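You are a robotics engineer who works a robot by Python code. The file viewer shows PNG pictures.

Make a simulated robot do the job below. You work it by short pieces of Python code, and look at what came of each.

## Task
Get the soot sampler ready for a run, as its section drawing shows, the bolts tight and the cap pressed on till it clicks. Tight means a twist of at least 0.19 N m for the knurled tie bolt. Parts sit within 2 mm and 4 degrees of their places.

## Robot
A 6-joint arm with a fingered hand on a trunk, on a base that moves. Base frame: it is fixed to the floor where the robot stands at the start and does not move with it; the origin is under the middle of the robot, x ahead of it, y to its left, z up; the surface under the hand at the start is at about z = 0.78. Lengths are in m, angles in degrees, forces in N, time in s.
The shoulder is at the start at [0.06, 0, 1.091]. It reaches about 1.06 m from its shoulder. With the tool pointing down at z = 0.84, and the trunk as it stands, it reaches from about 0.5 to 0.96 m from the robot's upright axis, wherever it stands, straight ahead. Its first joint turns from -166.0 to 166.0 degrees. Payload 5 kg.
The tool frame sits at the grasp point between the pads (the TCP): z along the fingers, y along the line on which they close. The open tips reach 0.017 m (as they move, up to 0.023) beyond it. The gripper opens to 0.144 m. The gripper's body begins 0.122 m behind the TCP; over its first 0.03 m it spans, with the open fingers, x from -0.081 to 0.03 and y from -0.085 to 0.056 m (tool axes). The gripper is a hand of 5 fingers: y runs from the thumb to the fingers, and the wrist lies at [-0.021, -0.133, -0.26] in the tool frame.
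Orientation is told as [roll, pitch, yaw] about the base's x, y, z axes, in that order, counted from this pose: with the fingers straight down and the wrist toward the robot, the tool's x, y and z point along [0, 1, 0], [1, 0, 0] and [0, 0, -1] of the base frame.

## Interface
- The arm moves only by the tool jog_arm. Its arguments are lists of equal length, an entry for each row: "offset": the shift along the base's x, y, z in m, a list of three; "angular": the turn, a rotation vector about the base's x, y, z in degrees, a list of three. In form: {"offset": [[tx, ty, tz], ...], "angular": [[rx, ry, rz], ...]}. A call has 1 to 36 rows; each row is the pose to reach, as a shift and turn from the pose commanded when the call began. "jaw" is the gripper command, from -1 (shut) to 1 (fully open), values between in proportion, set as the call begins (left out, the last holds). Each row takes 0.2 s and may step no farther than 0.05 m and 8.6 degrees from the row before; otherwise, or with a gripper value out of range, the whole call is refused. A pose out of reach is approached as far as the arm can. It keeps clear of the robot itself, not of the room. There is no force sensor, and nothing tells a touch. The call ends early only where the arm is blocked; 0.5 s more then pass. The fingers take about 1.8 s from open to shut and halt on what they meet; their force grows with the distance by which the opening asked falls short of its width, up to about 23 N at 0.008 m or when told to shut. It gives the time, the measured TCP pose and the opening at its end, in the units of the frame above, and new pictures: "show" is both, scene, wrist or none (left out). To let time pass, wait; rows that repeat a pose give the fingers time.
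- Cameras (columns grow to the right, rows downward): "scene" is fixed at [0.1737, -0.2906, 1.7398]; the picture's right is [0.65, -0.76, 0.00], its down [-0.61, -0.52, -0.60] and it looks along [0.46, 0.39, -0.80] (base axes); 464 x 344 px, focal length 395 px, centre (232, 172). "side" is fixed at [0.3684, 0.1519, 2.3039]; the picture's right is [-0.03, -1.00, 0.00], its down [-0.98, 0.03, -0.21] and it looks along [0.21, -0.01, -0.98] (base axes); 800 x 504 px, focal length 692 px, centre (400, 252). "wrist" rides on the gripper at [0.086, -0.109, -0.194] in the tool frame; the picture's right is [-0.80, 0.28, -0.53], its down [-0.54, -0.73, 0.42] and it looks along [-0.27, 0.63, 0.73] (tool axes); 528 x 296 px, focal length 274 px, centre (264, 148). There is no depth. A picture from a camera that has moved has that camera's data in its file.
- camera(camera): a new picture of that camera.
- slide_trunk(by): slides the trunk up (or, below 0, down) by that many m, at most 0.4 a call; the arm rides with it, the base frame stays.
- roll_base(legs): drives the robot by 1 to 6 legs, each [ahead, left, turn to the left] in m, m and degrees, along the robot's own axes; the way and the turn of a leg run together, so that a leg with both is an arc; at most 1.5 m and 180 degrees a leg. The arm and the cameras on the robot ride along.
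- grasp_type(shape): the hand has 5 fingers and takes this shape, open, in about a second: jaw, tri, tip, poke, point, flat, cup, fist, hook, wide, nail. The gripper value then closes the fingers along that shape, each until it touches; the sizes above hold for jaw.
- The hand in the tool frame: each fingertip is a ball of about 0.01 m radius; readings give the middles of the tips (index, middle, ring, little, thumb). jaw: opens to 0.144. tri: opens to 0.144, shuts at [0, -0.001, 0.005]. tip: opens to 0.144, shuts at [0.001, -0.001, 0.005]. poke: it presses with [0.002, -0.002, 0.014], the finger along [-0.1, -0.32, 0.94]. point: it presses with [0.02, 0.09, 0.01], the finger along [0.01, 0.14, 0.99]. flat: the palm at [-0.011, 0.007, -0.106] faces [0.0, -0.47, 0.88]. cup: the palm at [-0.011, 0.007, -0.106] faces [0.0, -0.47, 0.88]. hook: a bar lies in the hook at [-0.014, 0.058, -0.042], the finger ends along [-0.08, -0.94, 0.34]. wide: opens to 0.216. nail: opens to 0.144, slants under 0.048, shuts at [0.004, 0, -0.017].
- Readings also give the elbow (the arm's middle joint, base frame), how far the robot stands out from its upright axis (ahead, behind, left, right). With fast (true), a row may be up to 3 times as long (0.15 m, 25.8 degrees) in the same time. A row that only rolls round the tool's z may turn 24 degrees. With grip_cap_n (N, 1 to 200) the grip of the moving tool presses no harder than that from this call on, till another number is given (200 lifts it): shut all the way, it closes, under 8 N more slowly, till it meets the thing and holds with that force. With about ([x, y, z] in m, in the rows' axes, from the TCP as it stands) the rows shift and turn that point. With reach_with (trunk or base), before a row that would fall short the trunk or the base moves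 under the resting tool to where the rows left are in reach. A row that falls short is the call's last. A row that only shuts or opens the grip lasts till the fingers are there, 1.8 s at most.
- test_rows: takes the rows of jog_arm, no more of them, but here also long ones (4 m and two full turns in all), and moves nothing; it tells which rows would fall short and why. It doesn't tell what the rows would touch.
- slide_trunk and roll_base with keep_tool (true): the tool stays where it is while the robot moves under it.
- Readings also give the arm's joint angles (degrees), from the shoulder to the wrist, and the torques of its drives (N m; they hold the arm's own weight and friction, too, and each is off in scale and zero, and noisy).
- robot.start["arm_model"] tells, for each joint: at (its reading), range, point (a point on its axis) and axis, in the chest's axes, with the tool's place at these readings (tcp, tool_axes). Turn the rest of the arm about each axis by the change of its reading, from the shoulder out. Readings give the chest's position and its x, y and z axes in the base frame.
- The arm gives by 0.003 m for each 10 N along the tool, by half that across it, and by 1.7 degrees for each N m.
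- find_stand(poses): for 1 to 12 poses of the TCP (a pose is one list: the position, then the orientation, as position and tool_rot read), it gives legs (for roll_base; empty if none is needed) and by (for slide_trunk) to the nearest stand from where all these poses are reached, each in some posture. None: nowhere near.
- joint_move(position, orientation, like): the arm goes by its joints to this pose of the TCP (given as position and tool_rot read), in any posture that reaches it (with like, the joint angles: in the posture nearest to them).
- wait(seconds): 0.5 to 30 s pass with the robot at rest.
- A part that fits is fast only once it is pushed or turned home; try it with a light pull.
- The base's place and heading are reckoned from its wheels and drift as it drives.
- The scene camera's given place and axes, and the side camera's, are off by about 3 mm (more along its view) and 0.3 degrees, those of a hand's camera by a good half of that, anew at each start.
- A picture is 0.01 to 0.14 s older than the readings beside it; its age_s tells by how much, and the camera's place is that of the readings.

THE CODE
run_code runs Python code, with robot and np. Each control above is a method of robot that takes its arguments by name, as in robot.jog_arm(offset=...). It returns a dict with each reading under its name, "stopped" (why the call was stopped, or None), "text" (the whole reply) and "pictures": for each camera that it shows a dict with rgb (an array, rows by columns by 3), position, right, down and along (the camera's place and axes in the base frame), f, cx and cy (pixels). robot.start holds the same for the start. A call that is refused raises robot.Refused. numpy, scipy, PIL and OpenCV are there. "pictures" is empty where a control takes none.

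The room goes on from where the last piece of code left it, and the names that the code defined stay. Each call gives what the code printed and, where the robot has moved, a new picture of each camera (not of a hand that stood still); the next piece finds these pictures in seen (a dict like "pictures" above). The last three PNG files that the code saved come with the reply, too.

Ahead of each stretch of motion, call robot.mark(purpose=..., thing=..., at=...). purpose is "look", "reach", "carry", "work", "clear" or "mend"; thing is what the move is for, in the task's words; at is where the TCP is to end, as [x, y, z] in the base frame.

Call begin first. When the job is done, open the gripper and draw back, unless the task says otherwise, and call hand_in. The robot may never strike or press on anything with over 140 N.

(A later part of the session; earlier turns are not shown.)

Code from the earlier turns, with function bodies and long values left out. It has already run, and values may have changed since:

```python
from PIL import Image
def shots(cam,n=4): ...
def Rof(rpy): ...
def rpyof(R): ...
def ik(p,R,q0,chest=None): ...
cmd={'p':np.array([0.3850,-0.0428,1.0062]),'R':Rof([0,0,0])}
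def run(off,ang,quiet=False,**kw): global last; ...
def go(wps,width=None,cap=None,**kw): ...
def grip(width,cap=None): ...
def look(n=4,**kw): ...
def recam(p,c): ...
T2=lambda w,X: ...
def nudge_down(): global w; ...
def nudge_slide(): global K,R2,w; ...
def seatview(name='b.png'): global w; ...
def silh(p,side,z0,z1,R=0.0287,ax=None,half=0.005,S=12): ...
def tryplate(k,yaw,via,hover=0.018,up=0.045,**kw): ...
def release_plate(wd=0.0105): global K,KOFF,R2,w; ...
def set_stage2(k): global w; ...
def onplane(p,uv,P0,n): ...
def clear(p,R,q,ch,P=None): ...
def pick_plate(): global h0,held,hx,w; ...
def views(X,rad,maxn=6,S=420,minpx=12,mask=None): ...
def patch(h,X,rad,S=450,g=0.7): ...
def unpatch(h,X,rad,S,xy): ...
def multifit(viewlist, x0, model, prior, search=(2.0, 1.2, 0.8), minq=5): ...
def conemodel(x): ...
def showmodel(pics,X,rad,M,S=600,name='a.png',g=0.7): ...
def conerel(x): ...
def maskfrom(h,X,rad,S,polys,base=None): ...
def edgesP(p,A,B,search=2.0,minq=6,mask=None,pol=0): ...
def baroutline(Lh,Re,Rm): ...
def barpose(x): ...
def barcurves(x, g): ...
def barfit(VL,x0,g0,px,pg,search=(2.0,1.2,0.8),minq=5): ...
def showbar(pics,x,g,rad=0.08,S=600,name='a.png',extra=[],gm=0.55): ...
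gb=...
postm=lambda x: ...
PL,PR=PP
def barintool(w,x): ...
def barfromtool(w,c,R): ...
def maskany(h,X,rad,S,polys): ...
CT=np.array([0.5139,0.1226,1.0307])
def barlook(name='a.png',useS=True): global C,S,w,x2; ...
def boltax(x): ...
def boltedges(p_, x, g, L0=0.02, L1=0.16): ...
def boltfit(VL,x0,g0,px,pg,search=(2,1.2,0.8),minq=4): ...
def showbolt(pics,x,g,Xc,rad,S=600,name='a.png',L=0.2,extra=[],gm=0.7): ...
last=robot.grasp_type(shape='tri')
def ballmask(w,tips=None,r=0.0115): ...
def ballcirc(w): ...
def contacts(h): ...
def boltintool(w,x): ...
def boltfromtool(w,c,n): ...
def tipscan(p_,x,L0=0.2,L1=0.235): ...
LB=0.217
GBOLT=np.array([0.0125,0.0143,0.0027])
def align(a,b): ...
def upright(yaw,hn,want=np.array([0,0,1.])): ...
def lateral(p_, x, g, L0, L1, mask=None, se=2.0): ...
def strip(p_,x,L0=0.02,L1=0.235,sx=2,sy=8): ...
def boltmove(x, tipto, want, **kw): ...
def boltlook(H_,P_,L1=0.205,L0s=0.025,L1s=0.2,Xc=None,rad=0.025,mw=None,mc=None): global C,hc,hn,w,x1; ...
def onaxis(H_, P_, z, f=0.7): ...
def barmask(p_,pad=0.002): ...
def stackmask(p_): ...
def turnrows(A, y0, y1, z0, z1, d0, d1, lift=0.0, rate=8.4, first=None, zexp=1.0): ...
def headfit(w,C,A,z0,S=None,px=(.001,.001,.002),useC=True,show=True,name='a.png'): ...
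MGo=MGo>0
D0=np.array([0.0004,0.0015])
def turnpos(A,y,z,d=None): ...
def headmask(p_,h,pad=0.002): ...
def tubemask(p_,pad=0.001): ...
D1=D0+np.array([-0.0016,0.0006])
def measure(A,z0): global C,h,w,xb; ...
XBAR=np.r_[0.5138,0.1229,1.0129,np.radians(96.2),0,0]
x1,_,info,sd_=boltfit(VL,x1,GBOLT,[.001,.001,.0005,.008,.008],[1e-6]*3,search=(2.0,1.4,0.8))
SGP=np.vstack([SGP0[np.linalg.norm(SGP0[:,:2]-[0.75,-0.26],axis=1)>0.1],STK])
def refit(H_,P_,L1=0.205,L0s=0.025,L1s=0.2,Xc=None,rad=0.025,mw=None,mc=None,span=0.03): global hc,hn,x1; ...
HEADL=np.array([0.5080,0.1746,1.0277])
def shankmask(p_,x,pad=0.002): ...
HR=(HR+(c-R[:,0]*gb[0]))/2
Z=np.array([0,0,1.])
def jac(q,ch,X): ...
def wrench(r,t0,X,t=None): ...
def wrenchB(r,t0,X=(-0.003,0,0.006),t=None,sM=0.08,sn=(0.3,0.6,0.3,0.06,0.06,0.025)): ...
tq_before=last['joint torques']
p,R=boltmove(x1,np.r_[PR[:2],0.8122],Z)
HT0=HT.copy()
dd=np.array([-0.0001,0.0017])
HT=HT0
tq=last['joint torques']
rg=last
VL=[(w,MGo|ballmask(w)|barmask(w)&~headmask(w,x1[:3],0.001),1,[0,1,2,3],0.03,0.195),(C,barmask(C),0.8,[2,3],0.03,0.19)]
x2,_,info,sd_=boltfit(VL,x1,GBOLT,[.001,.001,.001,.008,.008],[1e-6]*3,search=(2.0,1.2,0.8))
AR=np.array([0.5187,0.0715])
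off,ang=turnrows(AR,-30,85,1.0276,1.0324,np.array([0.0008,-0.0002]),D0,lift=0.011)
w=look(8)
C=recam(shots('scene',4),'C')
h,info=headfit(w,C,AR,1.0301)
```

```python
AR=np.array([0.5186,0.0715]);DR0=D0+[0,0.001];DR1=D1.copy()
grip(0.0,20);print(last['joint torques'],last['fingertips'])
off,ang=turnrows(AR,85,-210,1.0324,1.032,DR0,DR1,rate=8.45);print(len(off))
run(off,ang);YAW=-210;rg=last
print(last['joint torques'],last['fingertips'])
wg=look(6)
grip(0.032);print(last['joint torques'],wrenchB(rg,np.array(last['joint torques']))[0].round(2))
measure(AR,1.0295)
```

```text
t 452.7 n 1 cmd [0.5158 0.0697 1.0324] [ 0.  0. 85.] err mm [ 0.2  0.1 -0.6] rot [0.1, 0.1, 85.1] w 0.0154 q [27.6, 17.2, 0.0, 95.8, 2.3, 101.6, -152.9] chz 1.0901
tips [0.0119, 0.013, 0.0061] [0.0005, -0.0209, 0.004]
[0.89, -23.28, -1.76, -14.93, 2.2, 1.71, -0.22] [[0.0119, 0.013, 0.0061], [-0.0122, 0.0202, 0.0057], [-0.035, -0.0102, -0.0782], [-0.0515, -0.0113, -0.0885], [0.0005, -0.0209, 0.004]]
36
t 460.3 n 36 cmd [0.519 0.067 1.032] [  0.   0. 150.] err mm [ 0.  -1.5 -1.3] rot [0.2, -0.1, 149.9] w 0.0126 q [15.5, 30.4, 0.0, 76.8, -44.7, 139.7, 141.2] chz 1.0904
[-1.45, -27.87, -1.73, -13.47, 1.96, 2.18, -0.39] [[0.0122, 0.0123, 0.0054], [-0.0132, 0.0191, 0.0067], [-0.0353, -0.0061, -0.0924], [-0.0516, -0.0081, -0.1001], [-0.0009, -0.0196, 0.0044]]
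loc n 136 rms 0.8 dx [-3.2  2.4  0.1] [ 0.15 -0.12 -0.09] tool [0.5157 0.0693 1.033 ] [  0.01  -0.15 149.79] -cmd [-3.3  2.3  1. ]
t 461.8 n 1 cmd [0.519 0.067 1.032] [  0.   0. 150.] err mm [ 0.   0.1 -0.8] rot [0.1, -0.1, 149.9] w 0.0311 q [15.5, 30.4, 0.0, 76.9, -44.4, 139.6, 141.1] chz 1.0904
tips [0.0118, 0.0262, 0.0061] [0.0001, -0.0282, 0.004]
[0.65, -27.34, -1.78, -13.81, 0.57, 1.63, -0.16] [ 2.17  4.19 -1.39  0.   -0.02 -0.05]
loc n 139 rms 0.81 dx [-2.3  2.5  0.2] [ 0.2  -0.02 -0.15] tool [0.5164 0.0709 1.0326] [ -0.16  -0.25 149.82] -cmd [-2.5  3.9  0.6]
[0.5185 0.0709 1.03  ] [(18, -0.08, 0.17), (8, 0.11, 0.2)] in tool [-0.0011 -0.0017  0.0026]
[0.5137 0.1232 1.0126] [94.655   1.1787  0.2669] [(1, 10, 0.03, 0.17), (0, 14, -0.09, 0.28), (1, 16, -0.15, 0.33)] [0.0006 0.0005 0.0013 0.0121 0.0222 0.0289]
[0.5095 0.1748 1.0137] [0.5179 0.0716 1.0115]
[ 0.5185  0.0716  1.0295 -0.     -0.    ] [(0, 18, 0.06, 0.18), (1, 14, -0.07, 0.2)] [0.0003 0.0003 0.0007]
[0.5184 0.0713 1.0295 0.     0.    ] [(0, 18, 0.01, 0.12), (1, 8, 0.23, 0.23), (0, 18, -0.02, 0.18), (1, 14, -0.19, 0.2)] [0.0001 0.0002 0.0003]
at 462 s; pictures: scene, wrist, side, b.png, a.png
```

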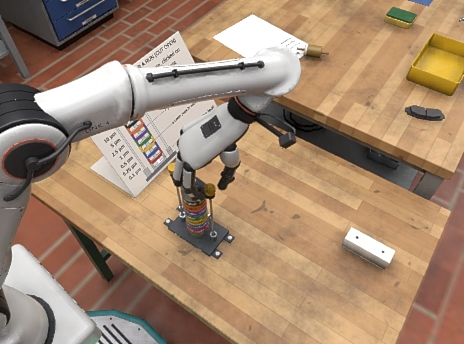

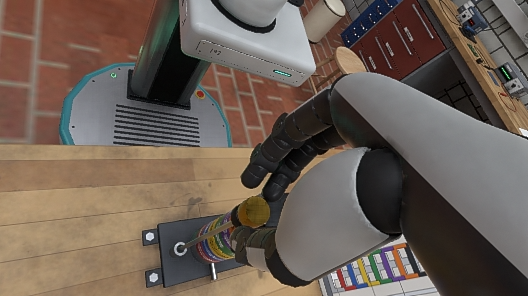

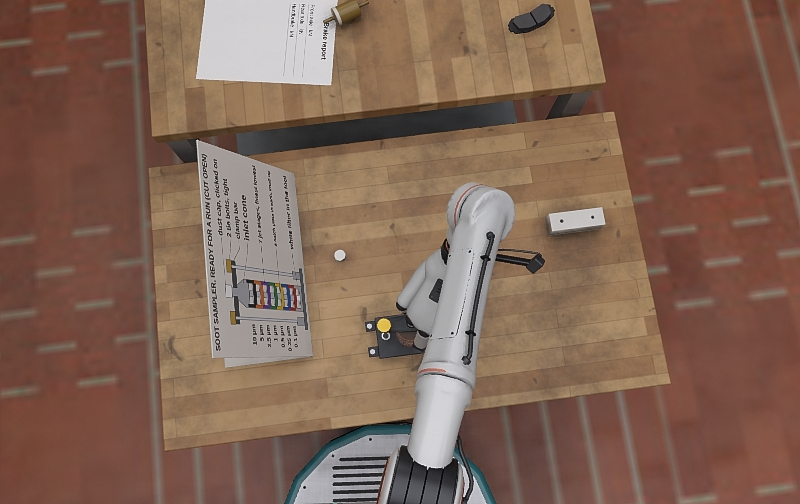

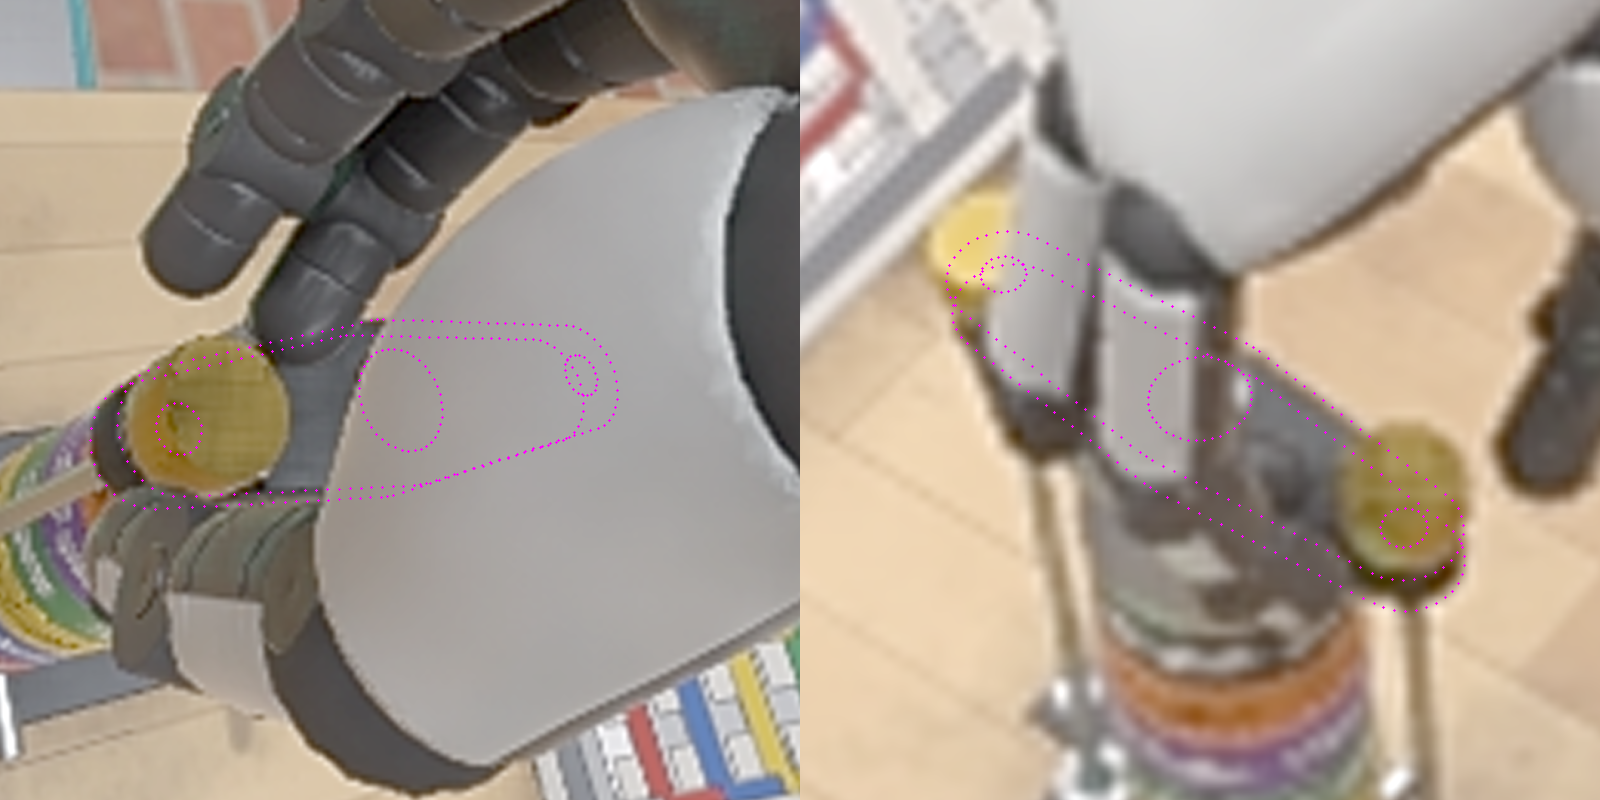

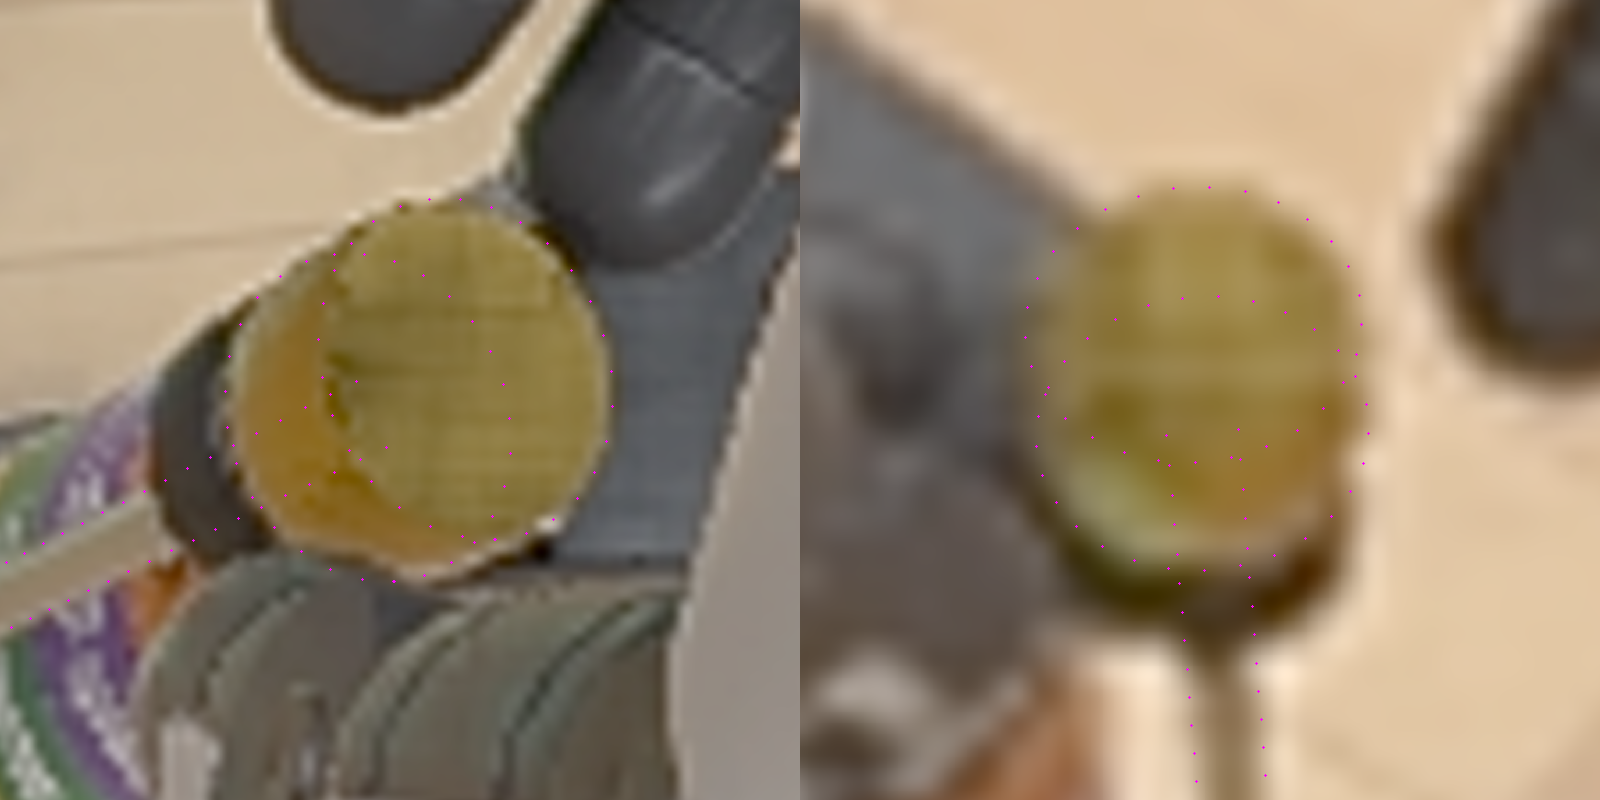

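```python
CR=[C];WR=[w];FREE=[last['joint torques']]
def back(A,y0,y1,z1,d0,d1,hz,lift=0.012,tol=0.0025):
    global w,C,h,YAW
    off,ang=turnrows(A,y0,y1,cmd['p'][2],z1,d0,d1,lift=lift,rate=8.45)
    run(off,ang);YAW=y1
    w=look(8);C=recam(shots('scene',3),'C')
    h,info=headfit(w,C,A,hz);ht=T2(w,h);print(h,info,'in tool',ht,last['joint torques'])
    assert abs(ht[0]+0.0015)<tol and abs(ht[1]+0.0005)<tol
DR1o=DR1.copy();DR1=DR1+[0.0005,0.0012]
back(AR,-210,85,1.0322,DR1o,DR0,1.0295)
grip(0.0,20);print(last['joint torques'],last['fingertips'])
off,ang=turnrows(AR,85,-210,1.0322,1.032,DR0,DR1,rate=8.45)
run(off,ang);YAW=-210;rg=last
print(last['joint torques'],last['fingertips'])
wg=look(6)
grip(0.032);FREE.append(last['joint torques']);print(last['joint torques'],wrenchB(rg,np.mean(FREE,0))[0].round(2))
def hmeasure(A,z0):
    global w,C,h
    w=look(10);C=recam(shots('scene',12),'C')
    h,info=headfit(w,C,A,z0,show=False);print(h,info,'in tool',T2(w,h))
    for V in ([(C,None,1,[0,1],0.03,0.04)],[(w,MGo|ballmask(w),1,[0,1],0.03,0.04),(C,None,1,[0,1],0.03,0.04)]):
        x,_,info,sd_=boltfit(V,np.r_[A[:2],z0,0,0],GBOLT,[.0004,.0004,.002,1e-5,1e-5],[1e-6]*3,search=(1.6,1.1,0.8));print(x,info,sd_[:3])
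    showbolt([w,C],x,GBOLT,x[:3]-[0,0,0.01],0.03,800,'a.png',L=LB,gm=0.6,extra=[(CT,0.008,None)])
hmeasure(AR,1.0287);CR.append(C);WR.append(w)
```

```text
t 469.6 n 36 cmd [0.5157 0.0687 1.0322] [ 0.  0. 85.] err mm [ 0.5 -0.  -0.6] rot [0.1, 0.2, 85.0] w 0.0309 q [27.6, 17.4, 0.0, 95.6, 2.3, 101.7, -152.9] chz 1.0903
loc n 167 rms 0.77 dx [ 0.2  3.5 -1. ] [ 0.02 -0.02 -0.18] tool [0.5168 0.0725 1.0332] [-0.01 -0.05 84.91] -cmd [1.2 3.8 1. ]
[0.5181 0.0713 1.0305] [(18, 0.01, 0.13), (8, 0.06, 0.07)] in tool [-0.0014 -0.001   0.0027] [1.06, -23.97, -1.85, -14.55, 2.07, 1.99, -0.14]
t 470.7 n 1 cmd [0.5157 0.0687 1.0322] [ 0.  0. 85.] err mm [ 0.   0.3 -0.8] rot [0.1, 0.2, 85.0] w 0.015 q [27.6, 17.3, 0.0, 95.7, 2.3, 101.6, -152.9] chz 1.0903
tips [0.0128, 0.0143, 0.0063] [-0.0001, -0.0201, 0.0043]
[1.07, -23.8, -1.85, -15.34, 2.03, 1.76, -0.21] [[0.0128, 0.0143, 0.0063], [-0.0122, 0.0192, 0.0055], [-0.035, -0.0102, -0.0808], [-0.0526, -0.0114, -0.0889], [-0.0001, -0.0201, 0.0043]]
t 478.4 n 36 cmd [0.5185 0.0658 1.032 ] [  0.   0. 150.] err mm [ 0.7 -0.3 -0.2] rot [0.1, -0.1, 150.2] w 0.0129 q [15.5, 30.5, 0.0, 76.6, -45.0, 139.9, 140.5] chz 1.0904
[-0.26, -27.79, -1.87, -14.08, 1.43, 1.89, -0.29] [[0.0116, 0.0117, 0.0049], [-0.0122, 0.0192, 0.0055], [-0.0364, -0.0056, -0.0933], [-0.0531, -0.0072, -0.0996], [-0.0002, -0.0188, 0.0038]]
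loc n 141 rms 0.81 dx [-2.9  3.2 -0.7] [ 0.24 -0.1  -0.04] tool [0.516  0.0688 1.0328] [ -0.14  -0.22 150.18] -cmd [-2.5  3.   0.8]
t 479.9 n 1 cmd [0.5185 0.0658 1.032 ] [  0.   0. 150.] err mm [-0.5  0.7  0.1] rot [0.0, -0.1, 149.8] w 0.0323 q [15.6, 30.5, 0.0, 76.6, -44.7, 139.9, 140.9] chz 1.0904
tips [0.0132, 0.0265, 0.0055] [-0.0003, -0.0273, 0.0041]
[0.5, -27.62, -1.7, -13.7, 0.64, 1.6, -0.15] [ 2.01  2.05 -0.2   0.04 -0.02 -0.07]
loc n 139 rms 0.8 dx [-3.4  3.  -0.2] [ 0.2  -0.02 -0.09] tool [0.5167 0.0695 1.0329] [ -0.13  -0.3  149.72] -cmd [-1.8  3.7  0.9]
[0.5184 0.0709 1.0288] [(13, -0.04, 0.25), (8, 0.26, 0.32)] in tool [-0.002  -0.0008  0.0041]
[ 0.5184  0.0717  1.0287  0.     -0.    ] [(0, 16, 0.04, 0.15), (1, 14, -0.05, 0.28)] [0.0003 0.0003 0.0007]
[0.5184 0.0714 1.0284 0.     0.    ] [(0, 14, -0.03, 0.22), (1, 8, 0.37, 0.5), (0, 16, 0.04, 0.07), (1, 14, -0.19, 0.25)] [0.0001 0.0002 0.0004]
at 480 s; pictures: scene, wrist, side, a.png
```

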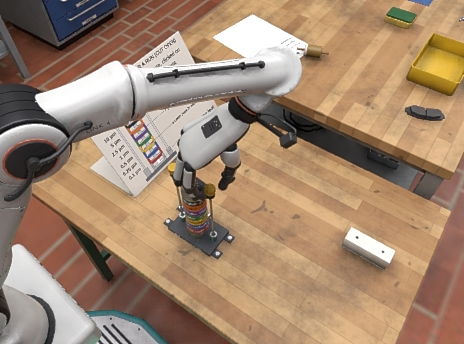

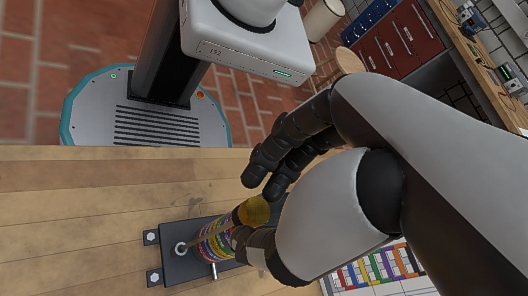

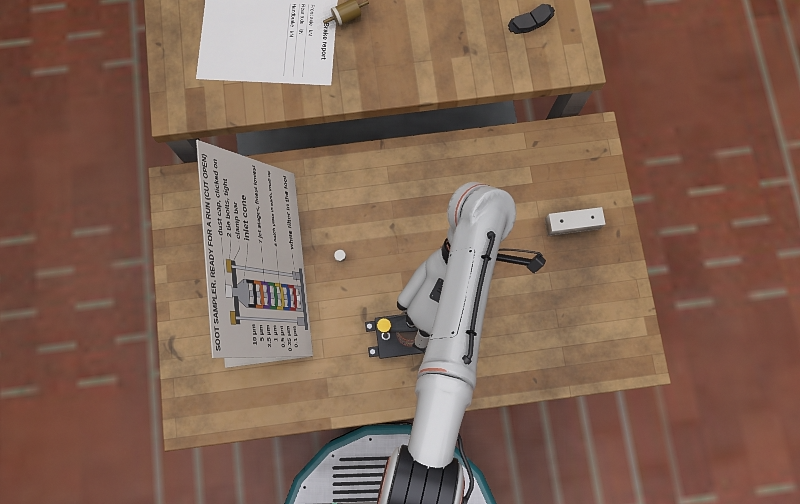

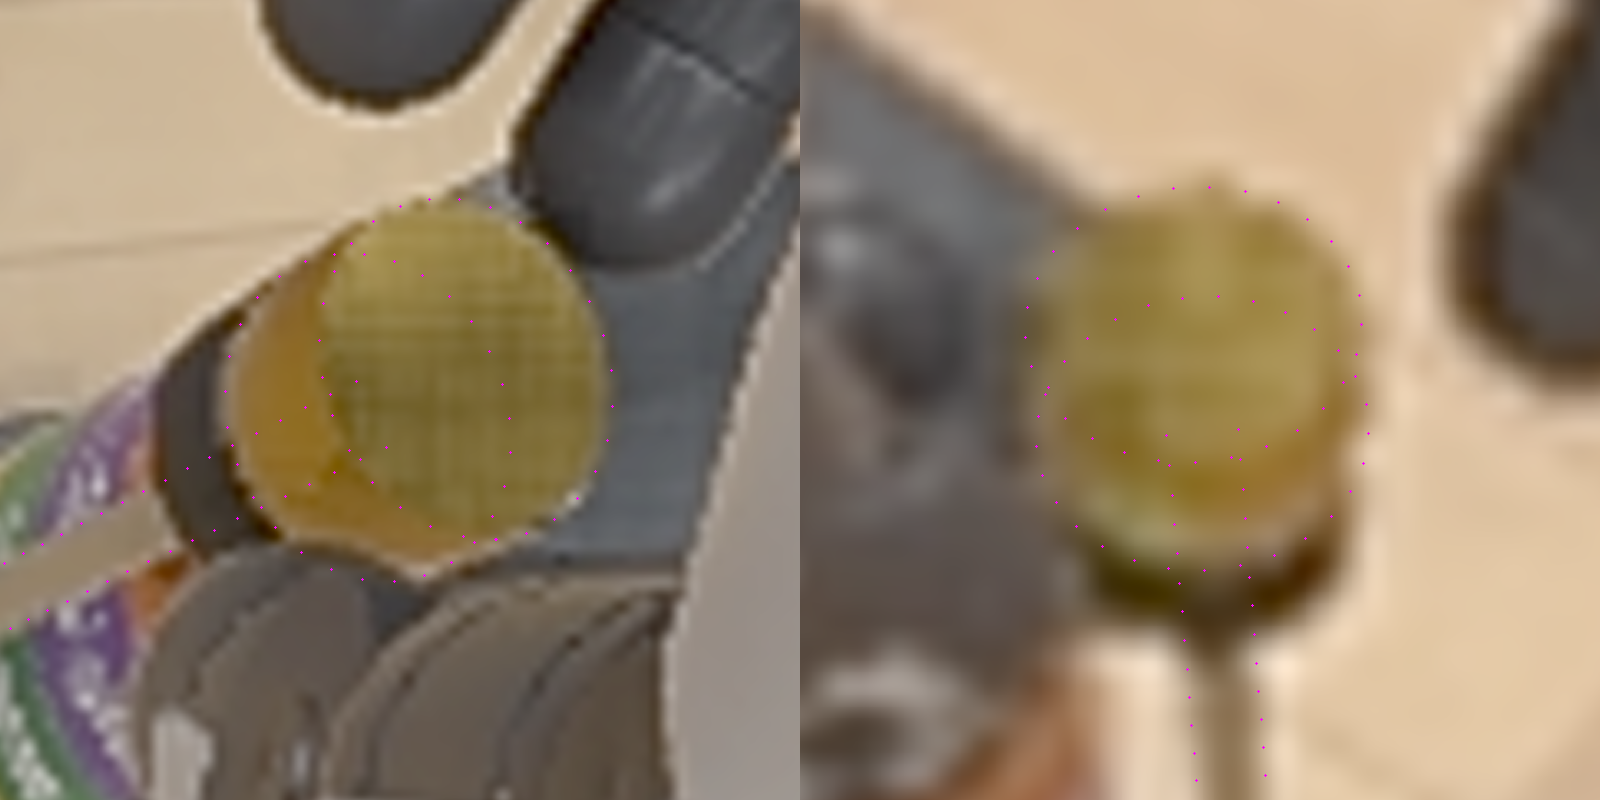

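```python
back(AR,-210,85,1.0322,DR1,DR0,1.0286)
grip(0.0,20);print(last['joint torques'],last['fingertips'])
off,ang=turnrows(AR,85,-210,1.0322,1.032,DR0,DR1,rate=8.45)
run(off,ang);YAW=-210;rg=last
print(last['joint torques'],last['fingertips'],wrenchB(rg,np.mean(FREE,0))[0].round(2))
wg=look(6);C=recam(shots('scene',4),'C');h,info=headfit(wg,C,AR,1.0278);print(h,T2(wg,h))
```

```text
t 487.6 n 36 cmd [0.5157 0.0687 1.0322] [ 0.  0. 85.] err mm [ 0.3 -0.6  0.1] rot [0.1, -0.1, 85.0] w 0.0326 q [27.7, 17.4, 0.0, 95.7, 2.4, 101.7, -153.0] chz 1.0904
loc n 170 rms 0.8 dx [0.1 3.7 0.9] [ 0.09 -0.18 -0.08] tool [0.5165 0.0721 1.0333] [-0.14 -0.22 84.96] -cmd [0.9 3.4 1.1]
[0.5182 0.0713 1.0295] [(14, -0.08, 0.13), (8, 0.12, 0.19)] in tool [-0.0017 -0.0006  0.0038] [0.06, -22.97, -1.76, -14.94, 2.03, 1.97, -0.12]
t 488.8 n 1 cmd [0.5157 0.0687 1.0322] [ 0.  0. 85.] err mm [ 0.  -0.  -1.4] rot [0.2, -0.1, 84.8] w 0.0163 q [27.7, 17.4, 0.0, 95.7, 2.4, 101.8, -152.8] chz 1.0903
tips [0.0136, 0.0141, 0.0054] [-0.0004, -0.0222, 0.0051]
[0.83, -23.88, -1.77, -14.84, 1.77, 1.37, -0.16] [[0.0136, 0.0141, 0.0054], [-0.0114, 0.0219, 0.0062], [-0.0355, -0.0102, -0.0788], [-0.052, -0.0112, -0.088], [-0.0004, -0.0222, 0.0051]]
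t 496.3 n 36 cmd [0.5185 0.0658 1.032 ] [  0.   0. 150.] err mm [ 0.  -0.7  0.5] rot [0.1, 0.0, 149.9] w 0.0144 q [15.6, 30.4, 0.0, 76.8, -44.7, 139.6, 140.9] chz 1.0904
[-1.31, -26.58, -1.76, -13.09, 1.65, 2.31, -0.4] [[0.012, 0.0123, 0.0045], [-0.0112, 0.0218, 0.0057], [-0.0355, -0.0059, -0.0927], [-0.0522, -0.008, -0.0998], [-0.0021, -0.0181, 0.0042]] [-0.22  3.93 -1.09  0.01  0.    0.1 ]
loc n 142 rms 0.78 dx [-3.   2.  -0.9] [0.18 0.01 0.02] tool [0.5157 0.068  1.0329] [ -0.13  -0.16 150.01] -cmd [-2.8  2.2  0.9]
[0.5181 0.0709 1.0281] [-0.0037 -0.0007  0.0048]
at 496 s; pictures: scene, wrist, side, a.png
```

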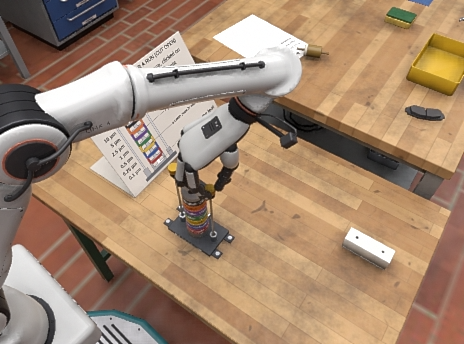

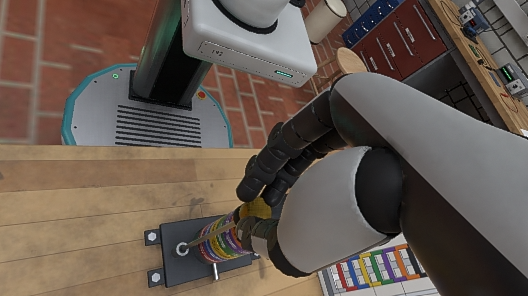

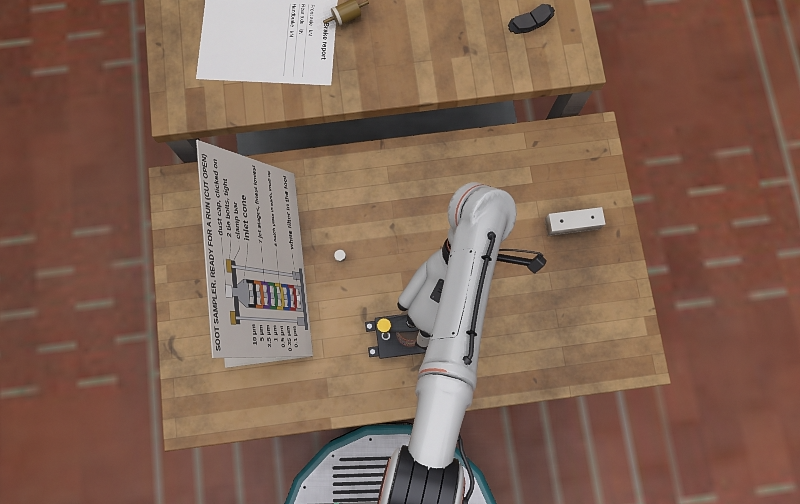

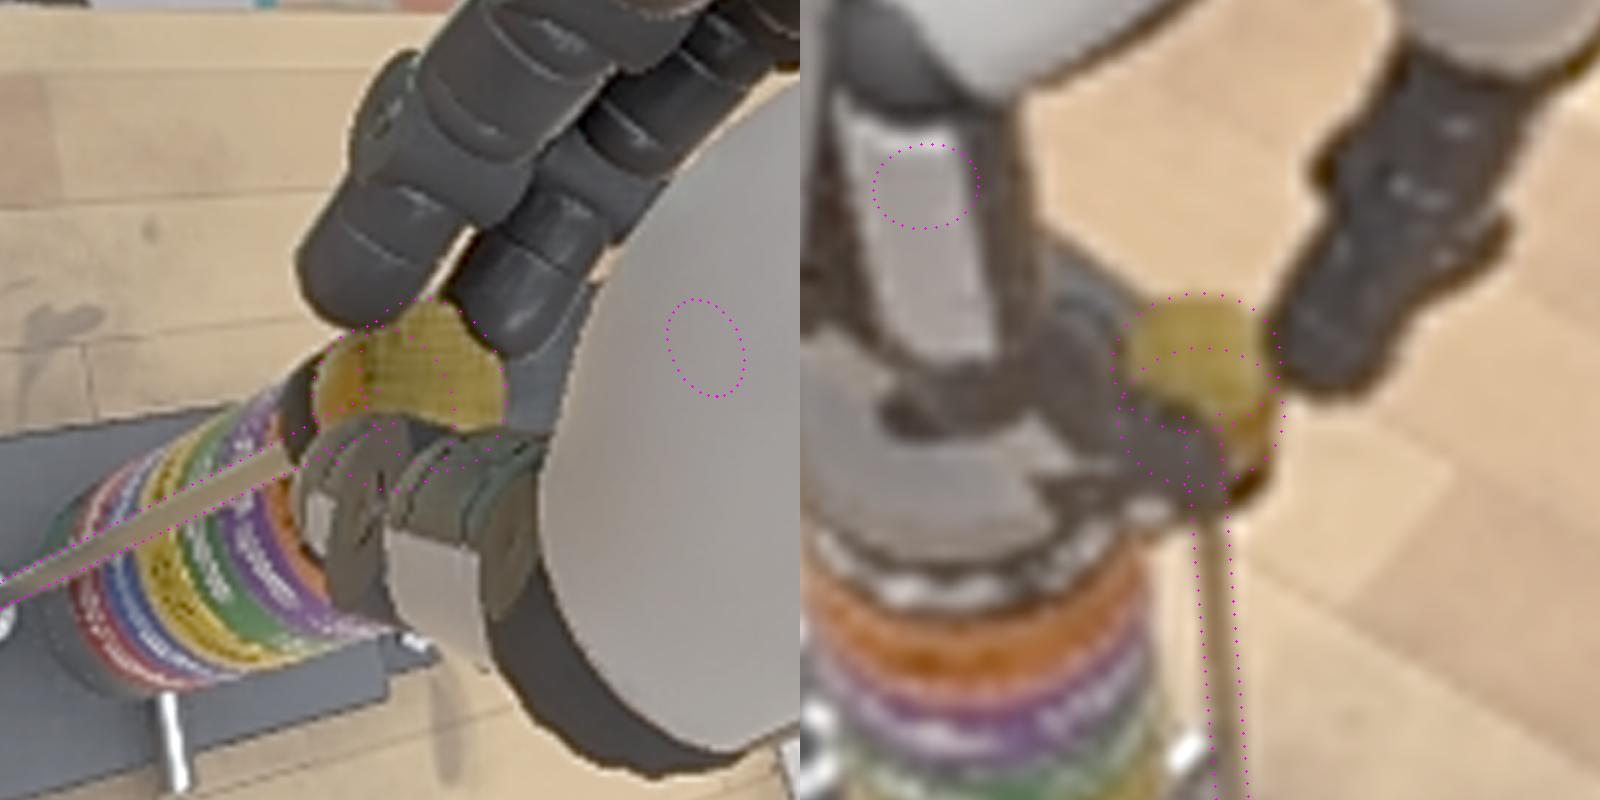

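```python
grip(0.032);FREE.append(last['joint torques']);print(last['joint torques'],wrenchB(rg,np.mean(FREE,0))[0].round(2))
hmeasure(AR,1.0277);CR.append(C);WR.append(w)
o=[patch(k,np.r_[AR,1.018],0.022,500,0.7)[0] for k in WR];o2=[patch(k,np.r_[AR,1.018],0.022,500,0.7)[0] for k in CR]
Image.fromarray(np.vstack([np.hstack(o),np.hstack(o2)])).save('b.png')
```

```text
t 497.8 n 1 cmd [0.5185 0.0658 1.032 ] [  0.   0. 150.] err mm [ 0.4 -0.7  0.6] rot [0.1, 0.0, 149.8] w 0.0326 q [15.6, 30.4, 0.0, 76.7, -44.7, 139.7, 140.9] chz 1.0904
tips [0.0132, 0.0253, 0.006] [-0.0015, -0.0276, 0.0042]
[0.59, -27.65, -1.72, -13.84, 0.62, 1.62, -0.17] [-0.25  3.93 -1.18  0.01  0.    0.1 ]
loc n 142 rms 0.76 dx [-2.4  2.   0. ] [ 0.15  0.   -0.07] tool [0.5163 0.0693 1.0331] [ -0.14  -0.15 149.86] -cmd [-2.2  3.5  1.1]
[0.5184 0.0709 1.0286] [(17, -0.04, 0.17), (7, 0.17, 0.19)] in tool [-0.0025 -0.001   0.0046]
[ 0.5186  0.0715  1.0275  0.     -0.    ] [(0, 17, 0.04, 0.16), (1, 14, -0.02, 0.09)] [0.0003 0.0003 0.0007]
[0.5183 0.0713 1.028  0.     0.    ] [(0, 15, -0.08, 0.15), (1, 7, 0.2, 0.2), (0, 17, 0.04, 0.17), (1, 14, -0.01, 0.08)] [0.0001 0.0002 0.0003]
at 498 s; pictures: scene, wrist, side, a.png, b.png
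```

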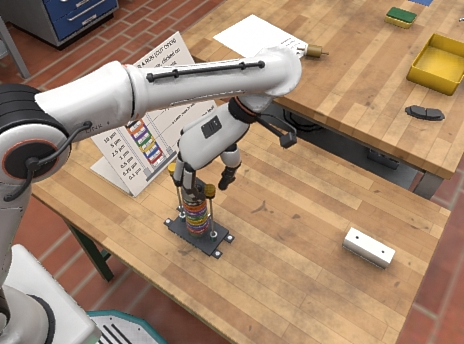

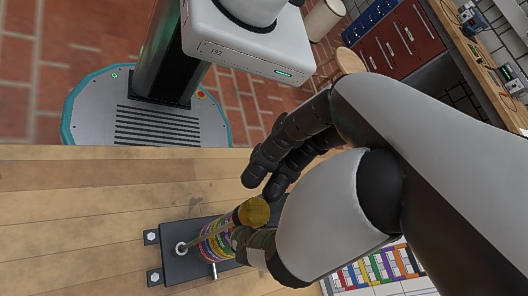

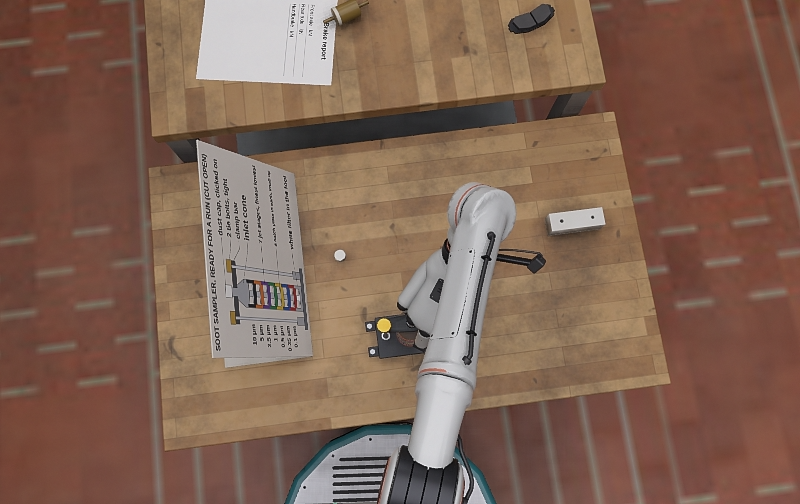

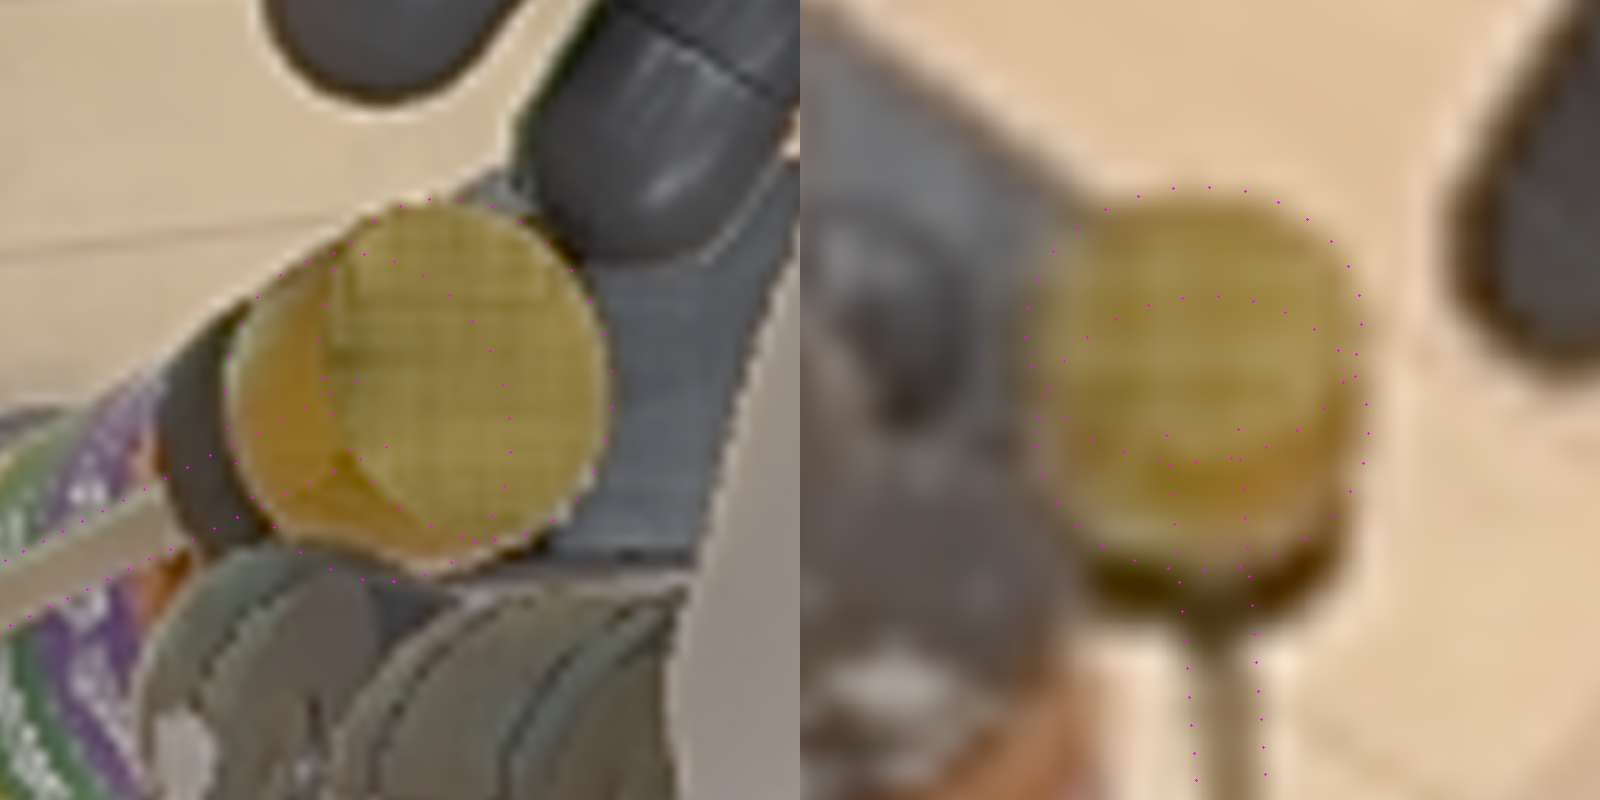

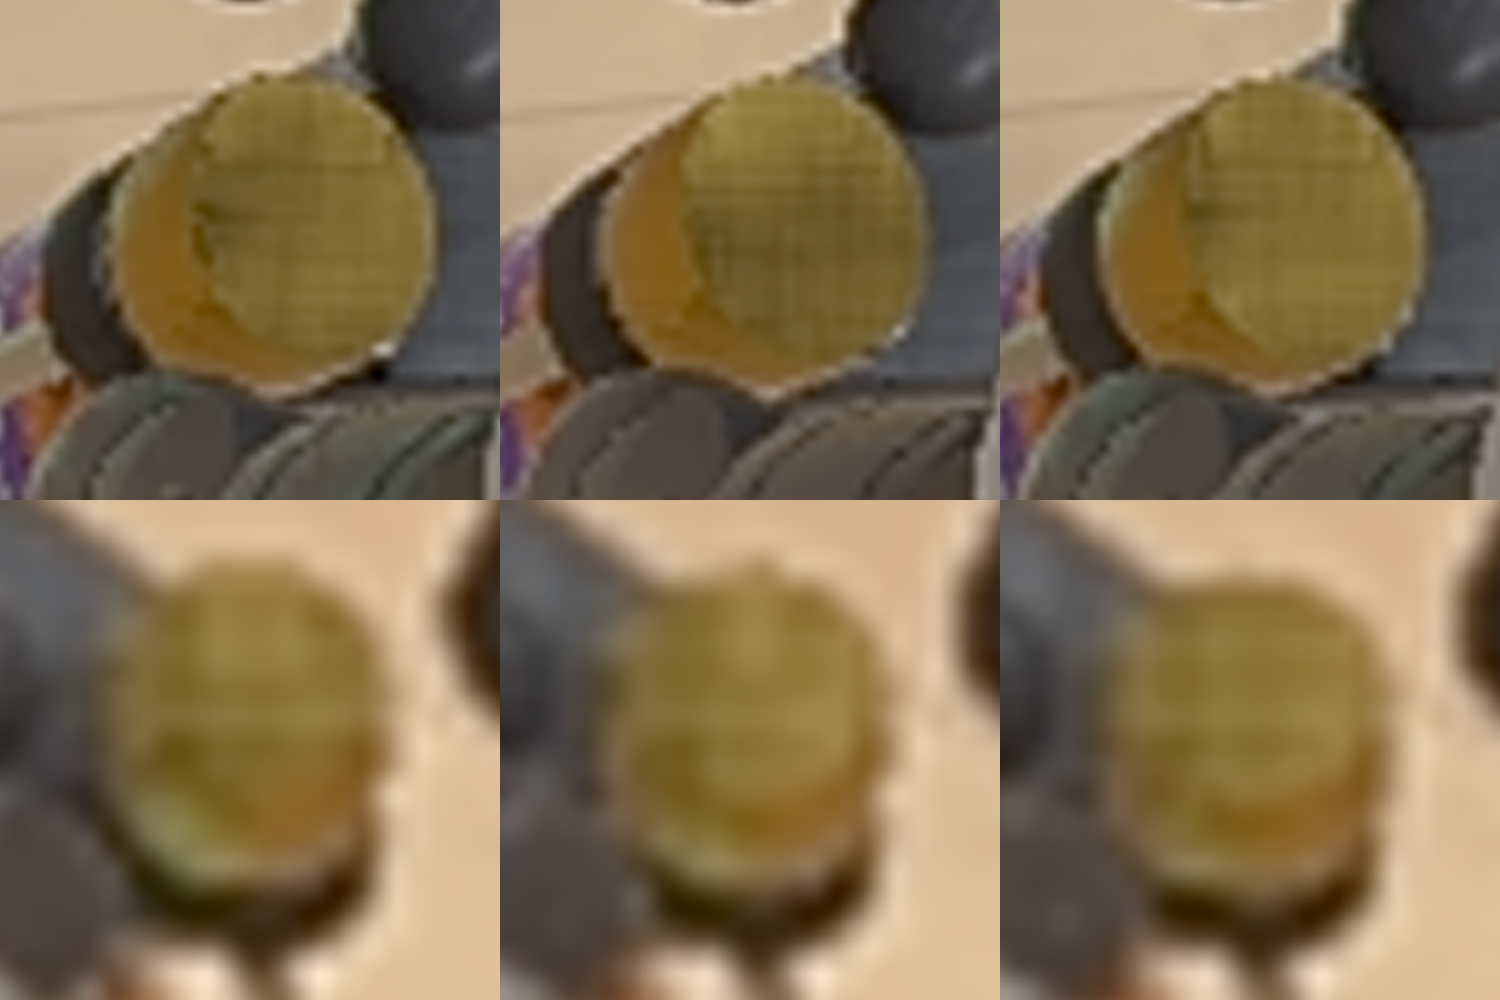

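```python
back(AR,-210,85,1.032,DR1,DR0,1.0279)
grip(0.0,200);print(last['joint torques'],last['fingertips'])
DRm=DR0+(DR1-DR0)*(85+136)/295.
off,ang=turnrows(AR,85,-136,1.032,1.0318,DR0,DRm,rate=8.45)
robot.mark(purpose="work",thing="right tie bolt",at=(cmd['p']+off[-1]).round(4).tolist())
run(off,ang);YAW=-136;rg=last
print(last['joint torques'],last['fingertips'])
wg=look(6);C=recam(shots('scene',4),'C');h,info=headfit(wg,C,AR,1.0275);print(h,T2(wg,h))
```

```text
t 505.7 n 36 cmd [0.5157 0.0687 1.032 ] [ 0.  0. 85.] err mm [-0.1 -0.6 -0.5] rot [0.0, 0.1, 84.9] w 0.0326 q [27.7, 17.3, 0.0, 95.8, 2.5, 101.4, -152.7] chz 1.0904
loc n 171 rms 0.76 dx [0.2 3.9 0.9] [ 0.09 -0.03 -0.14] tool [0.5168 0.0724 1.0333] [-0.11 -0.07 84.69] -cmd [1.1 3.7 1.3]
[0.5182 0.0713 1.0289] [(18, -0.08, 0.16), (8, 0.12, 0.13)] in tool [-0.0015 -0.001   0.0045] [1.18, -23.56, -1.87, -14.28, 2.01, 1.9, -0.17]
t 507.0 n 1 cmd [0.5157 0.0687 1.032 ] [ 0.  0. 85.] err mm [-1.1 -0.8 -1. ] rot [0.0, 0.1, 84.9] w 0.0181 q [27.7, 17.2, 0.0, 95.9, 2.5, 101.4, -152.8] chz 1.0903
tips [0.0127, 0.0139, 0.0053] [0.0002, -0.0178, 0.003]
[0.57, -23.75, -1.74, -15.14, 2.41, 1.99, -0.22] [[0.0127, 0.0139, 0.0053], [-0.013, 0.0213, 0.0059], [-0.0347, -0.0105, -0.0808], [-0.0508, -0.0114, -0.0903], [0.0002, -0.0178, 0.003]]
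t 513.1 n 28 cmd [0.5211 0.0669 1.0318] [   0.    0. -136.] err mm [2.2 1.2 4.7] rot [0.6, 0.5, -136.1] w 0.0128 q [0.8, 19.4, 0.0, 92.1, -64.7, 117.5, 99.7] chz 1.0905
[2.7, -17.44, -1.82, -9.58, -0.88, 0.28, -0.28] [[0.0111, 0.0078, 0.0036], [-0.0137, 0.0181, 0.004], [-0.0363, -0.0067, -0.0902], [-0.0525, -0.0079, -0.0985], [-0.0027, -0.0101, 0.0005]]
loc n 342 rms 0.7 dx [-4.   0.3  1.1] [ 0.02  0.17 -0.1 ] tool [0.519  0.0686 1.0383] [   0.36    0.23 -136.19] -cmd [-2.1  1.7  6.5]
[0.5186 0.0716 1.0273] [-0.0026 -0.0017  0.011 ]
at 513 s; pictures: scene, wrist, side, a.png
```

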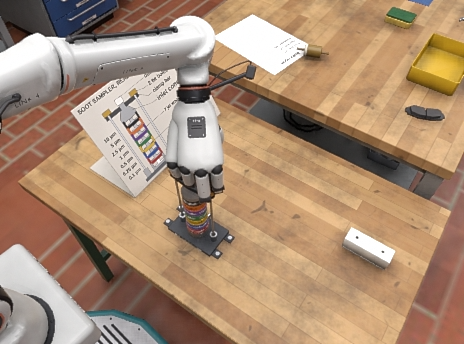

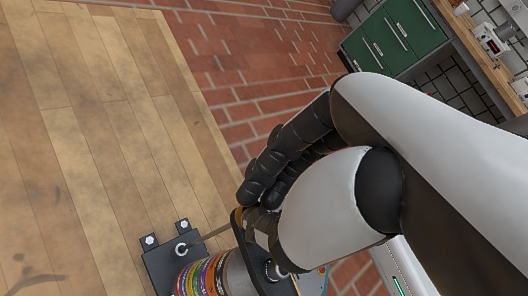

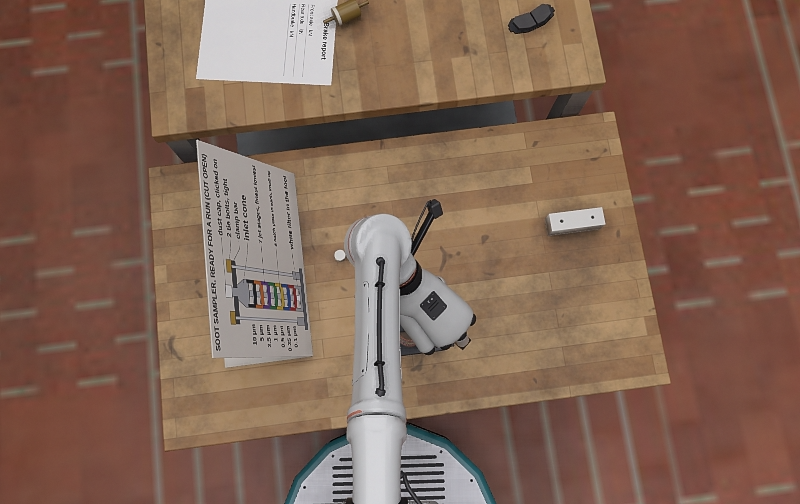

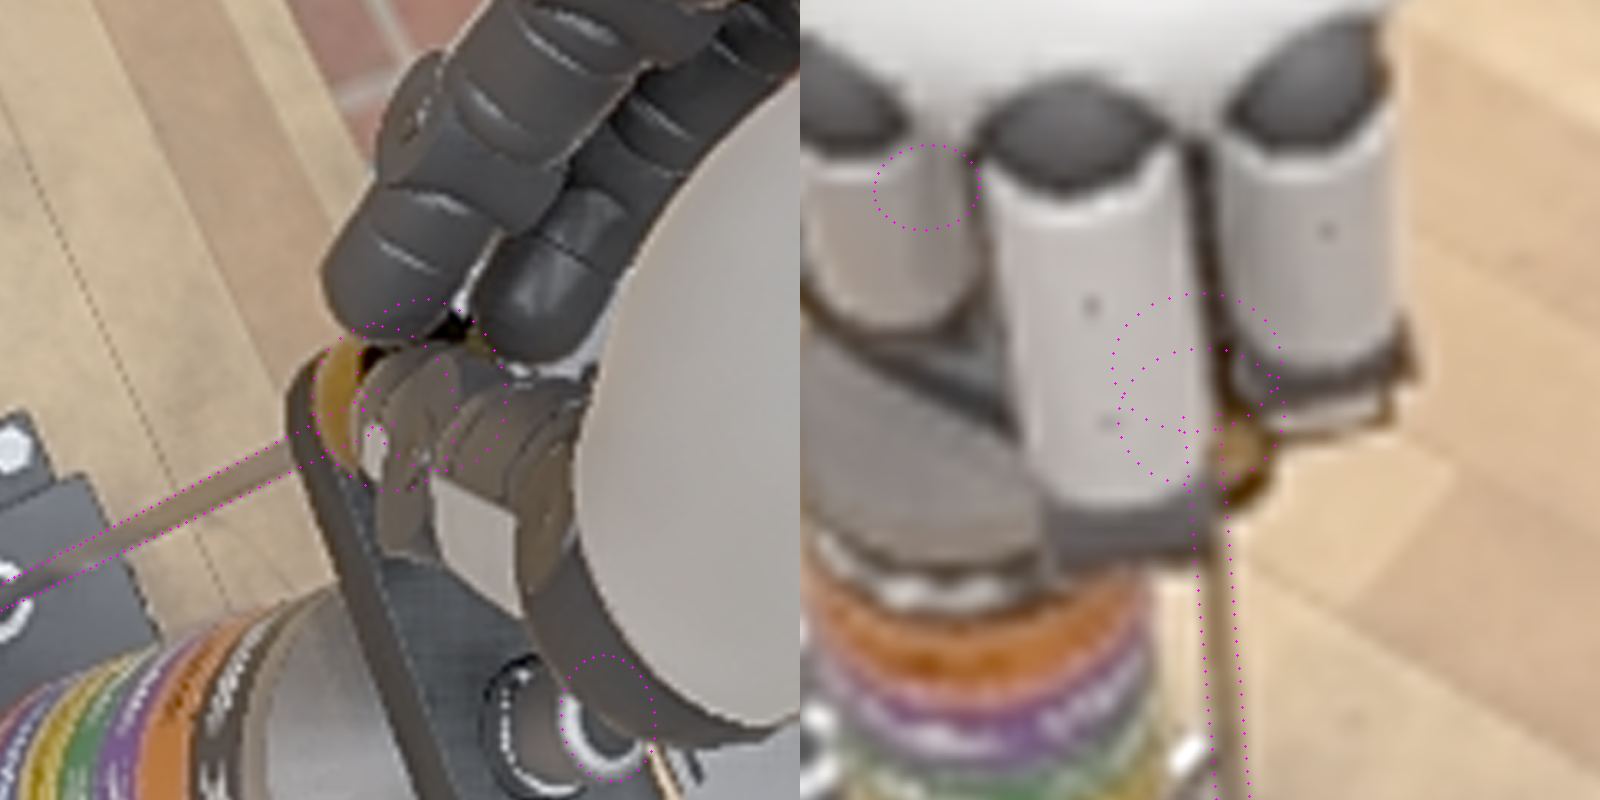

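```python
grip(0.031);print(last['joint torques'],wrenchB(rg,np.array(last['joint torques']))[0].round(2))
w=look(10);C=recam(shots('scene',4),'C')
h,info=headfit(w,C,AR,1.0273);print(h,info,'in tool',T2(w,h))
VL=[(w,MGo|ballmask(w)|headmask(w,h)|tubemask(w),1,[0,1])]
xb,_,info,sd_=barfit(VL,XBAR,gb,[.001,.001,.0005,.02,.01,.01],[1e-6]*7);print(xb[:3],np.degrees(xb[3:]),info)
showbar([w],xb,gb,0.08,800,'b.png',extra=[(CT,0.008,None),(h,0.0125,None)])
```

```text
t 514.4 n 1 cmd [0.5211 0.0669 1.0318] [   0.    0. -136.] err mm [-1.1 -0.1 -0.5] rot [0.1, -0.1, -136.1] w 0.0321 q [0.8, 19.8, 0.0, 92.4, -64.7, 117.4, 99.7] chz 1.0904
tips [0.0119, 0.0258, 0.0052] [0.0003, -0.0301, 0.0046]
[0.42, -23.59, -1.87, -14.01, -1.41, 0.45, -0.17] [ -1.89  -3.23 -12.67   0.09   0.01   0.03]
loc n 337 rms 0.67 dx [-3.3  1.   0.1] [ 0.19  0.1  -0.03] tool [0.5174 0.0681 1.033 ] [  -0.1    -0.22 -136.15] -cmd [-3.7  1.2  1.2]
[0.5186 0.0716 1.0275] [(18, 0.03, 0.09), (7, 0.04, 0.17)] in tool [-0.0017 -0.0032  0.0055]
[0.5133 0.1231 1.013 ] [95.5943 -0.0798  0.0108] [(1, 8, -0.03, 0.04)]
at 514 s; pictures: scene, wrist, side, a.png, b.png
```

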